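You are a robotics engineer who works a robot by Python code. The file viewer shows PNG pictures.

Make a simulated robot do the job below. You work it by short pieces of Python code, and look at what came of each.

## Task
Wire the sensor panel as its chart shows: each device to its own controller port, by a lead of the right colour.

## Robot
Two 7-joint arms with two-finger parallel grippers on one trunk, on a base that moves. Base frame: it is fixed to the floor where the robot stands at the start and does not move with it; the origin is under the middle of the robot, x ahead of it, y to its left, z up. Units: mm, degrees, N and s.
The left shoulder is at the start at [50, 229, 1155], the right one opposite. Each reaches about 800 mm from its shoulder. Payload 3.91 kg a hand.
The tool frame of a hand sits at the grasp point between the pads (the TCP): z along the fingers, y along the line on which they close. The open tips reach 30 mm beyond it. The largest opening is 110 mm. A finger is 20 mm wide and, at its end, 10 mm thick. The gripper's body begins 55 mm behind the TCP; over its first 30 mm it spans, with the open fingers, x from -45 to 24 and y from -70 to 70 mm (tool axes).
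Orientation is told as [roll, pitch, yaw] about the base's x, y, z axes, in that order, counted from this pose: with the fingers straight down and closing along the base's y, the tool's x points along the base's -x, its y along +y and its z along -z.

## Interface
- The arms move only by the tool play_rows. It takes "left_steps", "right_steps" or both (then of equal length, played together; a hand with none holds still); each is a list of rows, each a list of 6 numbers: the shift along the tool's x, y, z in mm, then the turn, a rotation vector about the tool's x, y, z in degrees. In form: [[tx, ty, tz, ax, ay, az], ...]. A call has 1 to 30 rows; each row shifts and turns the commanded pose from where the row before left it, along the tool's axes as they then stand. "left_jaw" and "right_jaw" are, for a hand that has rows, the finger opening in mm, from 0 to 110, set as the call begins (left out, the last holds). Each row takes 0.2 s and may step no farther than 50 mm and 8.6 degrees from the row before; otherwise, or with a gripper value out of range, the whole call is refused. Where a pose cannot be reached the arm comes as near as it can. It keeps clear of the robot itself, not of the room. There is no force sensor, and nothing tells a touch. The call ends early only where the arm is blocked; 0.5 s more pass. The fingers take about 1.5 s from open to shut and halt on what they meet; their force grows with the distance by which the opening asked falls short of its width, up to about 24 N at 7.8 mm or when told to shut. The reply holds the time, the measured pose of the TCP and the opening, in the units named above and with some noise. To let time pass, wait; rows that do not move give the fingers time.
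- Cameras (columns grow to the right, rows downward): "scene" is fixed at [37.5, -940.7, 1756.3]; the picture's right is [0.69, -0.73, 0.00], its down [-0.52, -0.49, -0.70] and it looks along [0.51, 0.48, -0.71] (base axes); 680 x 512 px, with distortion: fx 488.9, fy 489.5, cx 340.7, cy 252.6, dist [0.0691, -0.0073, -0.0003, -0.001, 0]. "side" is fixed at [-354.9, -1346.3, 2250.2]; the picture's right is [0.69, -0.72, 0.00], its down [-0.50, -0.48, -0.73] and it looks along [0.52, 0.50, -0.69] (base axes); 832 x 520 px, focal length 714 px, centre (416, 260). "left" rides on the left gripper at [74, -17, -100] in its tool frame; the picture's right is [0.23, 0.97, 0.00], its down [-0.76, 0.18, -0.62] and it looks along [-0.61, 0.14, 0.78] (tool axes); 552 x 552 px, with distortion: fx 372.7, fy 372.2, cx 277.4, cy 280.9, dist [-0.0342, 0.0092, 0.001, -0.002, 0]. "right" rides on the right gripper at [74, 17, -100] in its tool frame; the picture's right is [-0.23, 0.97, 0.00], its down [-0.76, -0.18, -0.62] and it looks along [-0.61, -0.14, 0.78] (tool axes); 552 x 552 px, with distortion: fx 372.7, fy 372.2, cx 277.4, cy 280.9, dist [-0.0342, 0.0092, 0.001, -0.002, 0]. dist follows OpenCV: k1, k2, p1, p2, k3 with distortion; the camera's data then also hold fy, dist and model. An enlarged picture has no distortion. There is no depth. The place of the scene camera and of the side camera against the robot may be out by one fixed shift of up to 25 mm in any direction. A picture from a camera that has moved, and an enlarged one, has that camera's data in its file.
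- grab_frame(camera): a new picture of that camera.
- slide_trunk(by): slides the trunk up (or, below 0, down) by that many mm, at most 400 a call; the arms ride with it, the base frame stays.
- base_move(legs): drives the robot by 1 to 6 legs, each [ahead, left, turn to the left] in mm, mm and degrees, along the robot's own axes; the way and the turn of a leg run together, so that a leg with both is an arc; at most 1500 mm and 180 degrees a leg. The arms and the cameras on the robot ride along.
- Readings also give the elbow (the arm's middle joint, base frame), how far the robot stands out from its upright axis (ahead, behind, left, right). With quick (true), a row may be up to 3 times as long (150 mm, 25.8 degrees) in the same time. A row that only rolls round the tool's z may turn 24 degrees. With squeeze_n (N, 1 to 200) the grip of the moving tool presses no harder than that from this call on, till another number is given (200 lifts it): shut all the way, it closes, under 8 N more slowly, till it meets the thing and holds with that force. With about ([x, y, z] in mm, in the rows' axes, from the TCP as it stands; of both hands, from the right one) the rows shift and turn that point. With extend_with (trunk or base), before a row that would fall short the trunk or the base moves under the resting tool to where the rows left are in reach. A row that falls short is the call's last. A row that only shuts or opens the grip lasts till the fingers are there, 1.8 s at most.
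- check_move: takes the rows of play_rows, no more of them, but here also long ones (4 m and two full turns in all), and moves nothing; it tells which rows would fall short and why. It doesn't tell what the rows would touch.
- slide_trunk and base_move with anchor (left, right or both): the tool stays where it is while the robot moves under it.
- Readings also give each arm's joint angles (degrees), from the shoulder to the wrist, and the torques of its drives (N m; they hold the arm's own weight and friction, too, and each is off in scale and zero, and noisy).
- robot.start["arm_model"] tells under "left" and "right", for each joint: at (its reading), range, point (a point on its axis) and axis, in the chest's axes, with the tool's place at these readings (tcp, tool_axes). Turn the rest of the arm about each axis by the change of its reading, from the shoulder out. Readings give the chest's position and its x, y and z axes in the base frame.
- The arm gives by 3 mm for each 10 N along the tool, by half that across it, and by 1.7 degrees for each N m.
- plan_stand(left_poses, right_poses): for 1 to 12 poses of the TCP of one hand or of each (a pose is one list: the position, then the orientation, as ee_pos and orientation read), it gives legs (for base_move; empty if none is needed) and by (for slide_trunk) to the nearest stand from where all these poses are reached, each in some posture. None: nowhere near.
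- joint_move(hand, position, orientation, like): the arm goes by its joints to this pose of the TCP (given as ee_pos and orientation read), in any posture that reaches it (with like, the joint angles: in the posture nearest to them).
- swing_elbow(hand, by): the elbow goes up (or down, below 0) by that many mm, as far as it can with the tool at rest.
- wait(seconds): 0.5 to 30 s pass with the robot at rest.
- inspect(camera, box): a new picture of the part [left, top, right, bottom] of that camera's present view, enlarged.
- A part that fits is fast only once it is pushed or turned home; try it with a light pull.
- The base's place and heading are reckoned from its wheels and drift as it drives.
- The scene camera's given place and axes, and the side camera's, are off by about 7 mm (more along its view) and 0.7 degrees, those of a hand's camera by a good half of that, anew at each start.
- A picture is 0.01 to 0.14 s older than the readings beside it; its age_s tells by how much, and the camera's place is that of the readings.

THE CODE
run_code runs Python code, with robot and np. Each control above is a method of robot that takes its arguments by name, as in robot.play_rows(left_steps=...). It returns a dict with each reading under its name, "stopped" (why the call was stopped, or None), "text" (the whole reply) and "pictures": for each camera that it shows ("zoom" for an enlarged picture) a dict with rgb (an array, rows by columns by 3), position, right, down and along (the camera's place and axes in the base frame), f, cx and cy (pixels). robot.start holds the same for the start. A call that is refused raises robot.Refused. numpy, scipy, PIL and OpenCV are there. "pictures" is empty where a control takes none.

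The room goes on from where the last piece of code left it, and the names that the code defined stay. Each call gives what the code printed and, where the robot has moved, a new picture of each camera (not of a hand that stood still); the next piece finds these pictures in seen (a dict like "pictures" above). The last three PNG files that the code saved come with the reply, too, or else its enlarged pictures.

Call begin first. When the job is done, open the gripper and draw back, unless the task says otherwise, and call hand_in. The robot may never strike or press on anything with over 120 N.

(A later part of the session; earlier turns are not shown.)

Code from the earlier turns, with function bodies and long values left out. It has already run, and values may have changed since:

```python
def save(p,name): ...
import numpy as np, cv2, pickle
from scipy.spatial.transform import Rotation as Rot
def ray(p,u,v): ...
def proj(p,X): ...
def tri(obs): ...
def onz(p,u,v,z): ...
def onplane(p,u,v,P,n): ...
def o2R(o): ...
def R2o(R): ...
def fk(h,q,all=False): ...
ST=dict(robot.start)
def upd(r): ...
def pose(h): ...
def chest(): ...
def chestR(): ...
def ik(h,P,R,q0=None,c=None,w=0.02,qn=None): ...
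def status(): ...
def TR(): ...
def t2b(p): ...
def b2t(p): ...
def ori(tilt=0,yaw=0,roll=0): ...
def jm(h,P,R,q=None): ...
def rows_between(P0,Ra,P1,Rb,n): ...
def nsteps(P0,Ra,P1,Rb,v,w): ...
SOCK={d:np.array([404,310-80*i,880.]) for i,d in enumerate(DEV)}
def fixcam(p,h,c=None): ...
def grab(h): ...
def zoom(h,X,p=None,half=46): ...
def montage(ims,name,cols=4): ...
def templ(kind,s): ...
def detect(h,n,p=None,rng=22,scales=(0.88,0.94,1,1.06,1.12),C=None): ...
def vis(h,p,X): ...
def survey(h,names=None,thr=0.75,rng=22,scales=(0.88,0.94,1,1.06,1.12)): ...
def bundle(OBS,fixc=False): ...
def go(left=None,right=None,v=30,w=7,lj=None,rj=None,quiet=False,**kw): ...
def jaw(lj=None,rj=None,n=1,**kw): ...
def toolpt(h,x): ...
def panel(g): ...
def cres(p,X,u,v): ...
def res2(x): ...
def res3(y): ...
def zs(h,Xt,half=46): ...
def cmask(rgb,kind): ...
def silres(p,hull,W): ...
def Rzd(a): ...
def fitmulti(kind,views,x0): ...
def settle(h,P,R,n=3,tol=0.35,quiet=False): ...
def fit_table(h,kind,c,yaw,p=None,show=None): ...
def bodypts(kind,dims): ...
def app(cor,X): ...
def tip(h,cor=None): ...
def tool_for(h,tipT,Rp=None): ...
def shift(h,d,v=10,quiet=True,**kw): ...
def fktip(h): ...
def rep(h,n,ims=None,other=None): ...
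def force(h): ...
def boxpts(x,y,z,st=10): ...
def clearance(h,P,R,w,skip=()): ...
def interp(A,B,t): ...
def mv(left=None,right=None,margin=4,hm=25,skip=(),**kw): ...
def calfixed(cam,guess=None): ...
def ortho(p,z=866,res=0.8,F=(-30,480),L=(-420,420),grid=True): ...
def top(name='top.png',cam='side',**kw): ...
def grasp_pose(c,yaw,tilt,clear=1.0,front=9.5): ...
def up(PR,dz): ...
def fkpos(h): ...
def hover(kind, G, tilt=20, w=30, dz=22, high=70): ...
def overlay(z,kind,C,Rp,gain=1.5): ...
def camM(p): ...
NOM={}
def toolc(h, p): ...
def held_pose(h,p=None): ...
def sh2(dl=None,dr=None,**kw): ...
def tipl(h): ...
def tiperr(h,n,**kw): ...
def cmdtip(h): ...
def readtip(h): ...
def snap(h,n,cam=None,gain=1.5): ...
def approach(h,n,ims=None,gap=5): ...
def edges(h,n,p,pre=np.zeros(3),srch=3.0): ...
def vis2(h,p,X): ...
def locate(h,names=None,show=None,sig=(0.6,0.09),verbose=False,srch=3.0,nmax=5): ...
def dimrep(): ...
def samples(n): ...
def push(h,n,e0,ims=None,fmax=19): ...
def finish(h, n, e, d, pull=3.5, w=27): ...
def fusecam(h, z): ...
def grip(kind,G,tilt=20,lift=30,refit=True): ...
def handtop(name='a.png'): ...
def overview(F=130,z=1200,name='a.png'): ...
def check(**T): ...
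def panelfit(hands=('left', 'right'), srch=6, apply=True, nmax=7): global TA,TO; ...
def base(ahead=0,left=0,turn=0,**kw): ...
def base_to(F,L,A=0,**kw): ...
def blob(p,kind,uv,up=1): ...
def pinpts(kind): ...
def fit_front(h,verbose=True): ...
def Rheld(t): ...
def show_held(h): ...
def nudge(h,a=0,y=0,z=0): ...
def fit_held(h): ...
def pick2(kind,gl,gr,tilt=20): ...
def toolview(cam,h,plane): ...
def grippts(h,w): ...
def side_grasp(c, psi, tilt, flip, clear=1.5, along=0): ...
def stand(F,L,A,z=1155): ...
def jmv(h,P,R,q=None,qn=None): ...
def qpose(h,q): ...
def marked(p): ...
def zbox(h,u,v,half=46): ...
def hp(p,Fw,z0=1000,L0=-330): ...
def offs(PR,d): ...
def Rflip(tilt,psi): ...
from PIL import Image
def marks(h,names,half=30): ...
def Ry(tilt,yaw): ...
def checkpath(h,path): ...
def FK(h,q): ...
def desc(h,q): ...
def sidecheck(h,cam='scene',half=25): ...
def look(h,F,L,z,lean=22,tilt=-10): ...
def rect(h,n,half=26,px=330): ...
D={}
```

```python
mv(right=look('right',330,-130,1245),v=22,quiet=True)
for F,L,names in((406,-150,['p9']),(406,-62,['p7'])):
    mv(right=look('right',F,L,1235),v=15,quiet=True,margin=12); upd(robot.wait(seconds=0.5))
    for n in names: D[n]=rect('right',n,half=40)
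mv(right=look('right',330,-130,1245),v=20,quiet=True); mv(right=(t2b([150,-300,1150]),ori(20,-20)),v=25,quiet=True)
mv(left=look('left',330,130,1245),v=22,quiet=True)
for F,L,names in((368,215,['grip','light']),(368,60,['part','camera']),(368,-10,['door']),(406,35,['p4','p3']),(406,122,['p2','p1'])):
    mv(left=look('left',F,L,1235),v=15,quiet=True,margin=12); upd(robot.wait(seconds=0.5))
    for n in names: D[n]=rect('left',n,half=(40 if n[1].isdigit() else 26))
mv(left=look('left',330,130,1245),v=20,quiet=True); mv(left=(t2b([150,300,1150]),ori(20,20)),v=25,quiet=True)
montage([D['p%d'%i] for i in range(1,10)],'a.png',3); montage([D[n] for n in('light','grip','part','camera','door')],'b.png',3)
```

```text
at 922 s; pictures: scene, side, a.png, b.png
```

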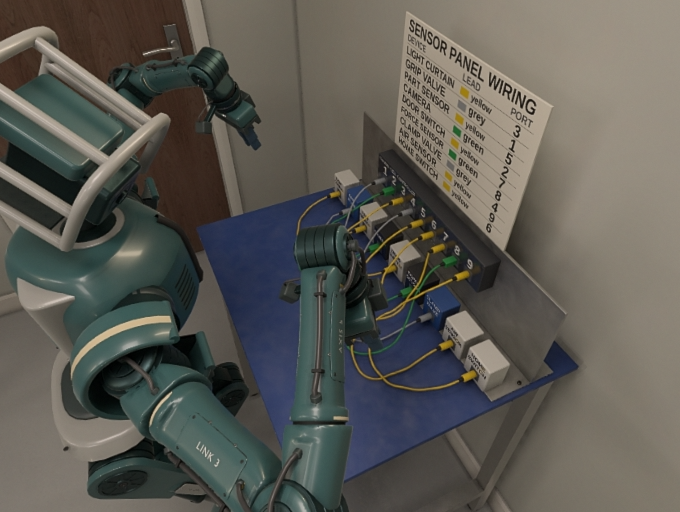

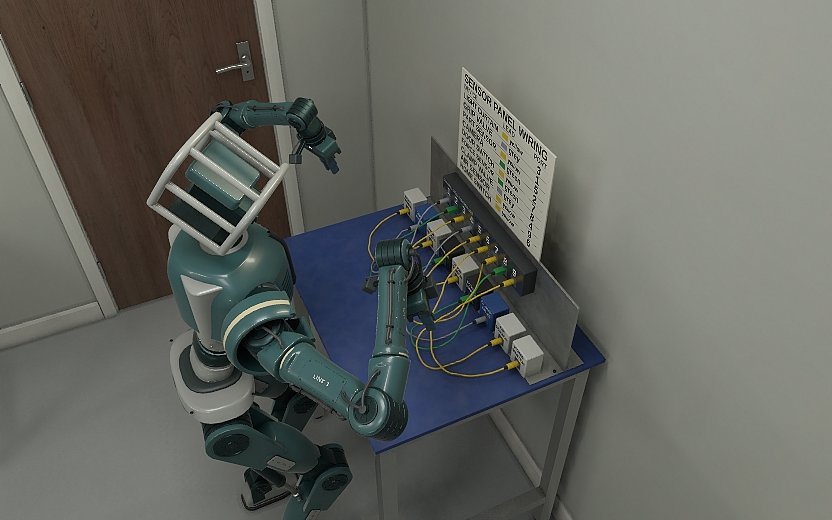

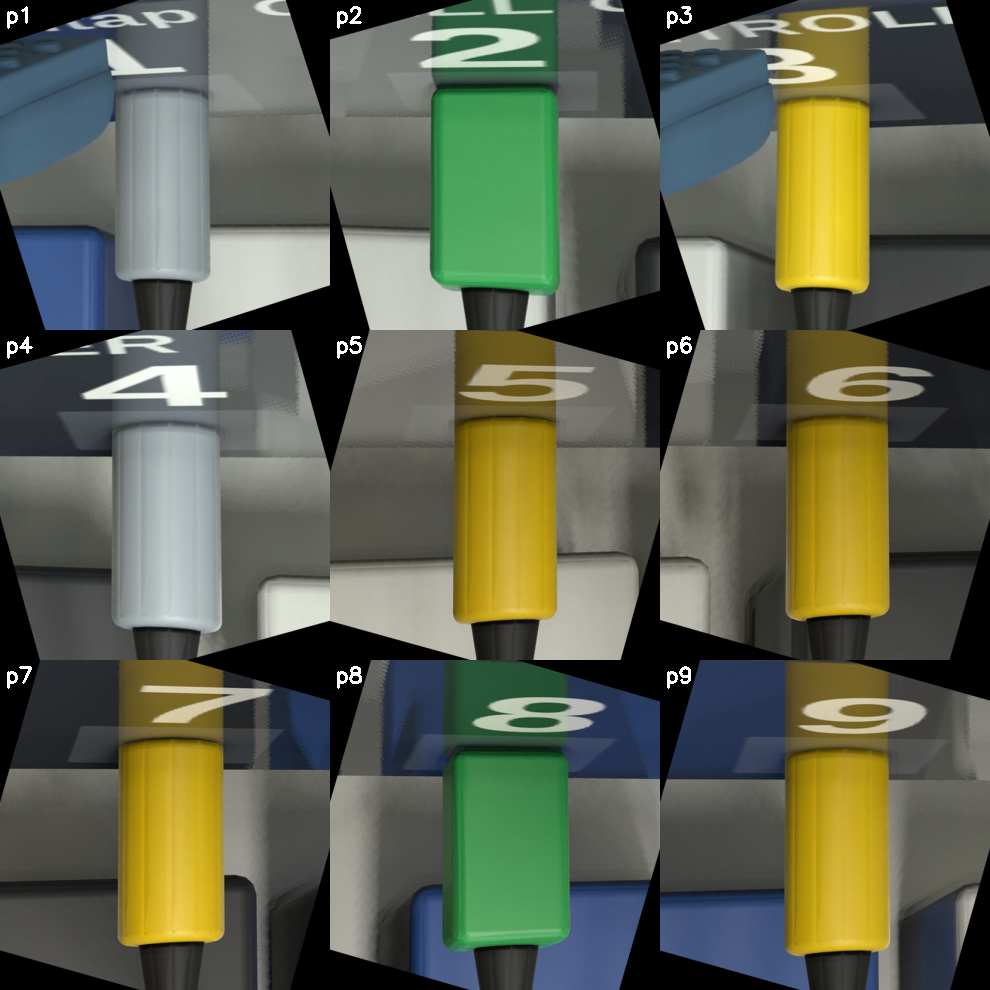

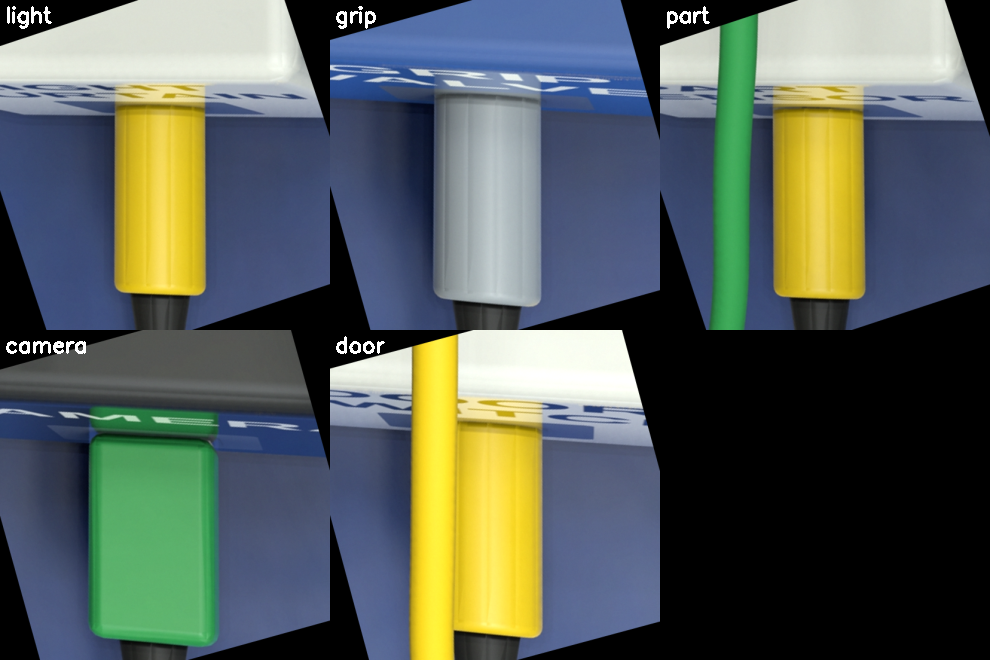

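```python
jaw(lj=110,rj=110)
base_to(-560,0,0); upd(robot.wait(seconds=3))
z=robot.inspect(camera='scene',box=[280,160,520,400])['pictures']['zoom']; Image.fromarray(z['rgb']).resize((z['rgb'].shape[1]*2,z['rgb'].shape[0]*2),Image.LANCZOS).save('a.png')
z=robot.inspect(camera='scene',box=[385,5,565,250])['pictures']['zoom']; Image.fromarray(z['rgb']).save('b.png')
status()
```

```text
widths 109.9 110.0
base in table frame [-563.23    3.46] 0.18
left [ 264.8   25.3 1147.2] [  0.1 -20.2  -1.3] w 109.9 q [ 114.7   69.8  -79.   126.3   97.6 -107.7   75.6] elb [ 150.4  303.1 1209.1]
right [  48.1 -532.1 1150.3] [  0.1 -20.2 -41.2] w 110.0 q [ 108.6   69.7  -71.5  126.3   97.  -110.3   75.8] elb [-213.3 -662.3 1201.1]
t 929.3 base [-184.9, -121.4, -20.8] chest [-182.7, -121.0, 1150.8] [405.0, 295.0, 577.0, 579.0] [-372.0, 131.0]
at 929 s; pictures: scene, right, left, side, a.png, b.png
```

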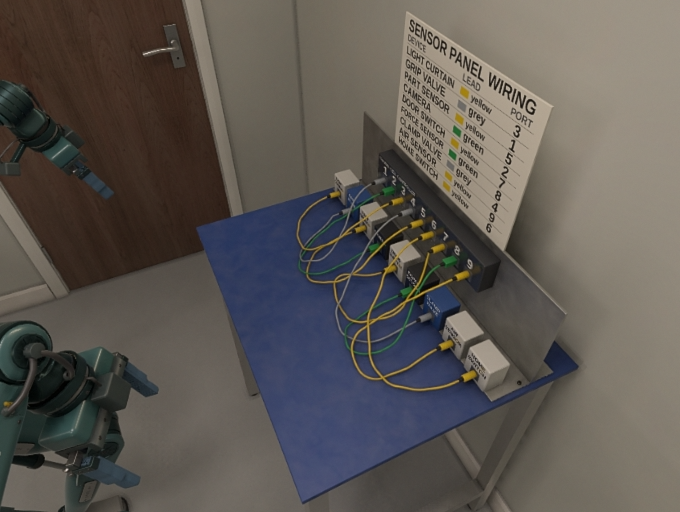

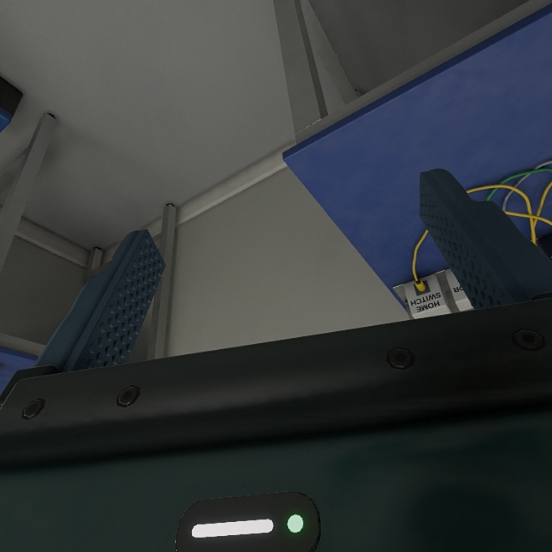

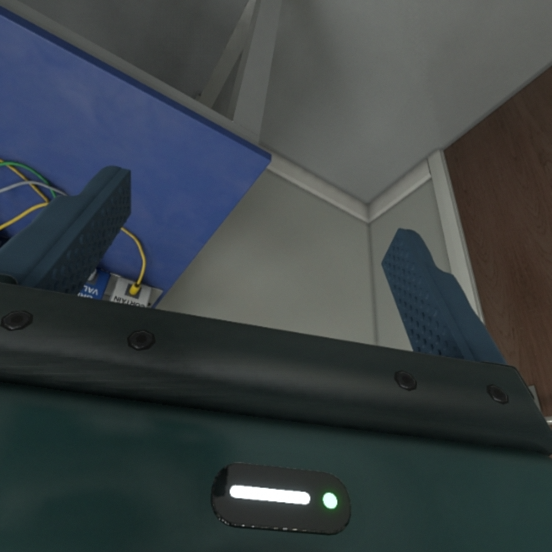

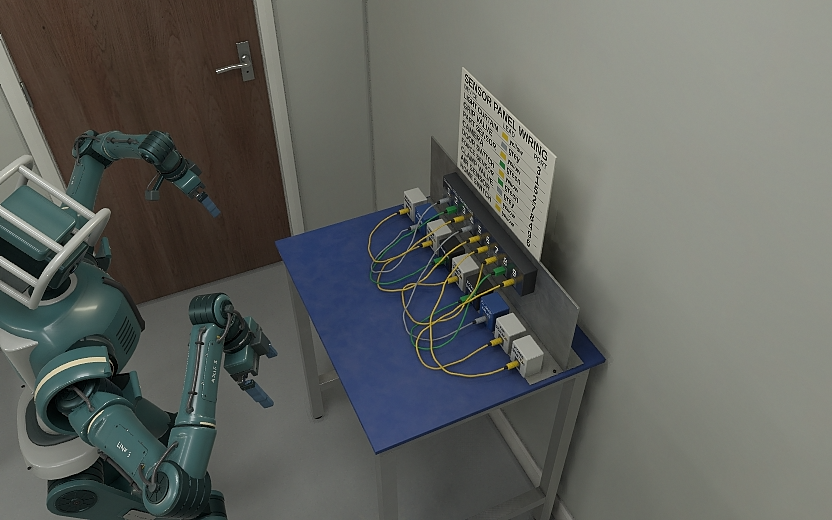

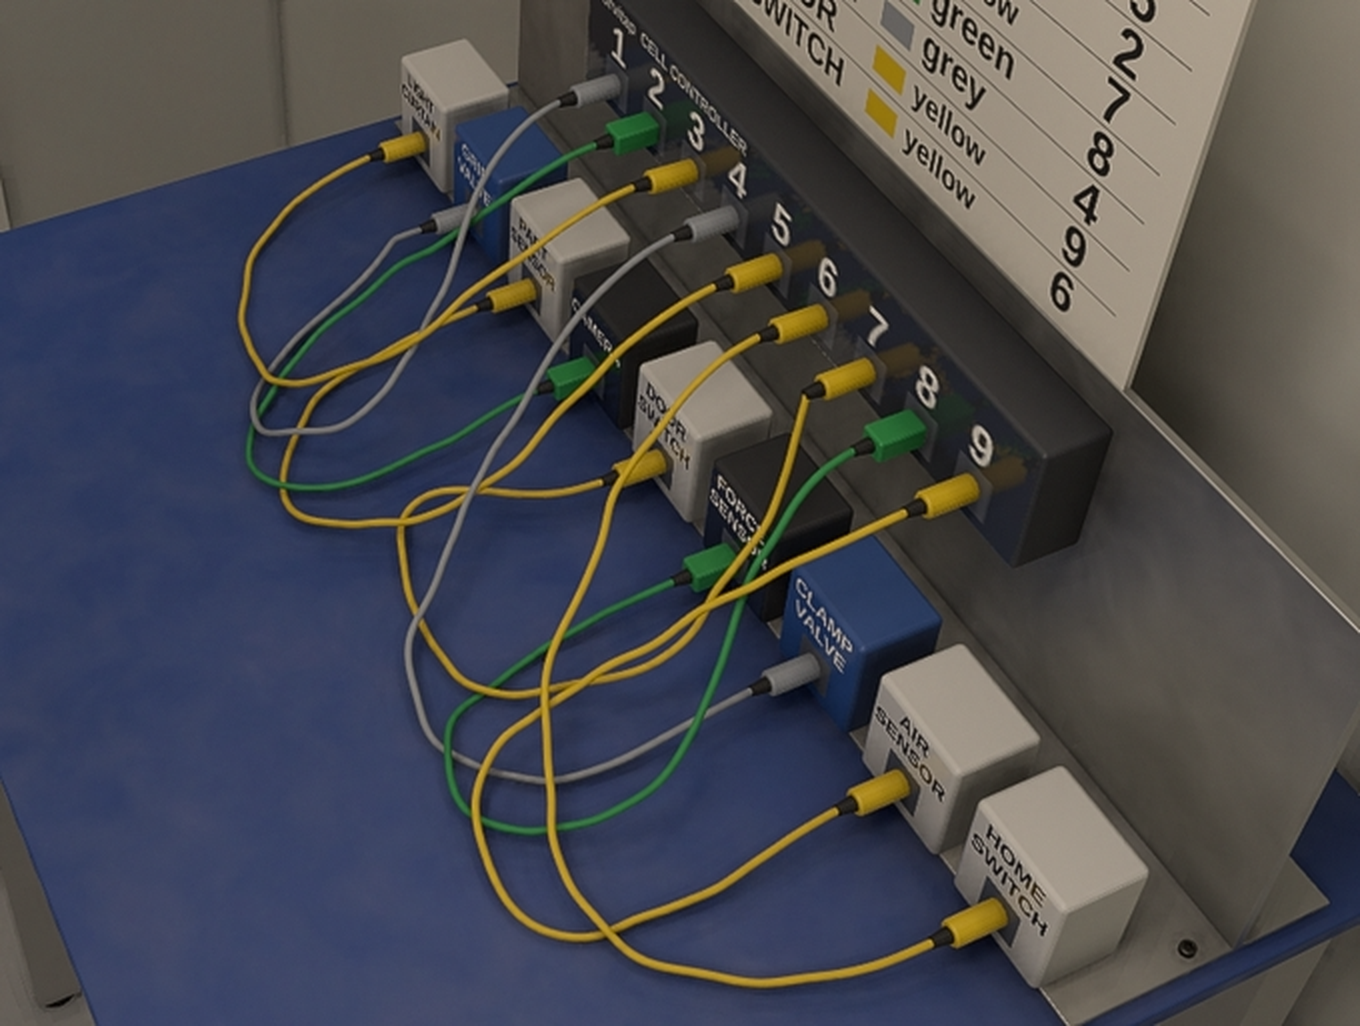

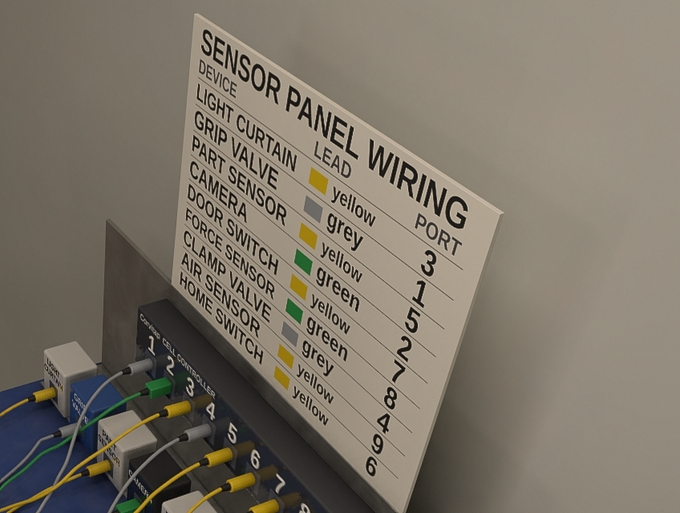

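Request:
hand_in()

```text
Handed in.
```

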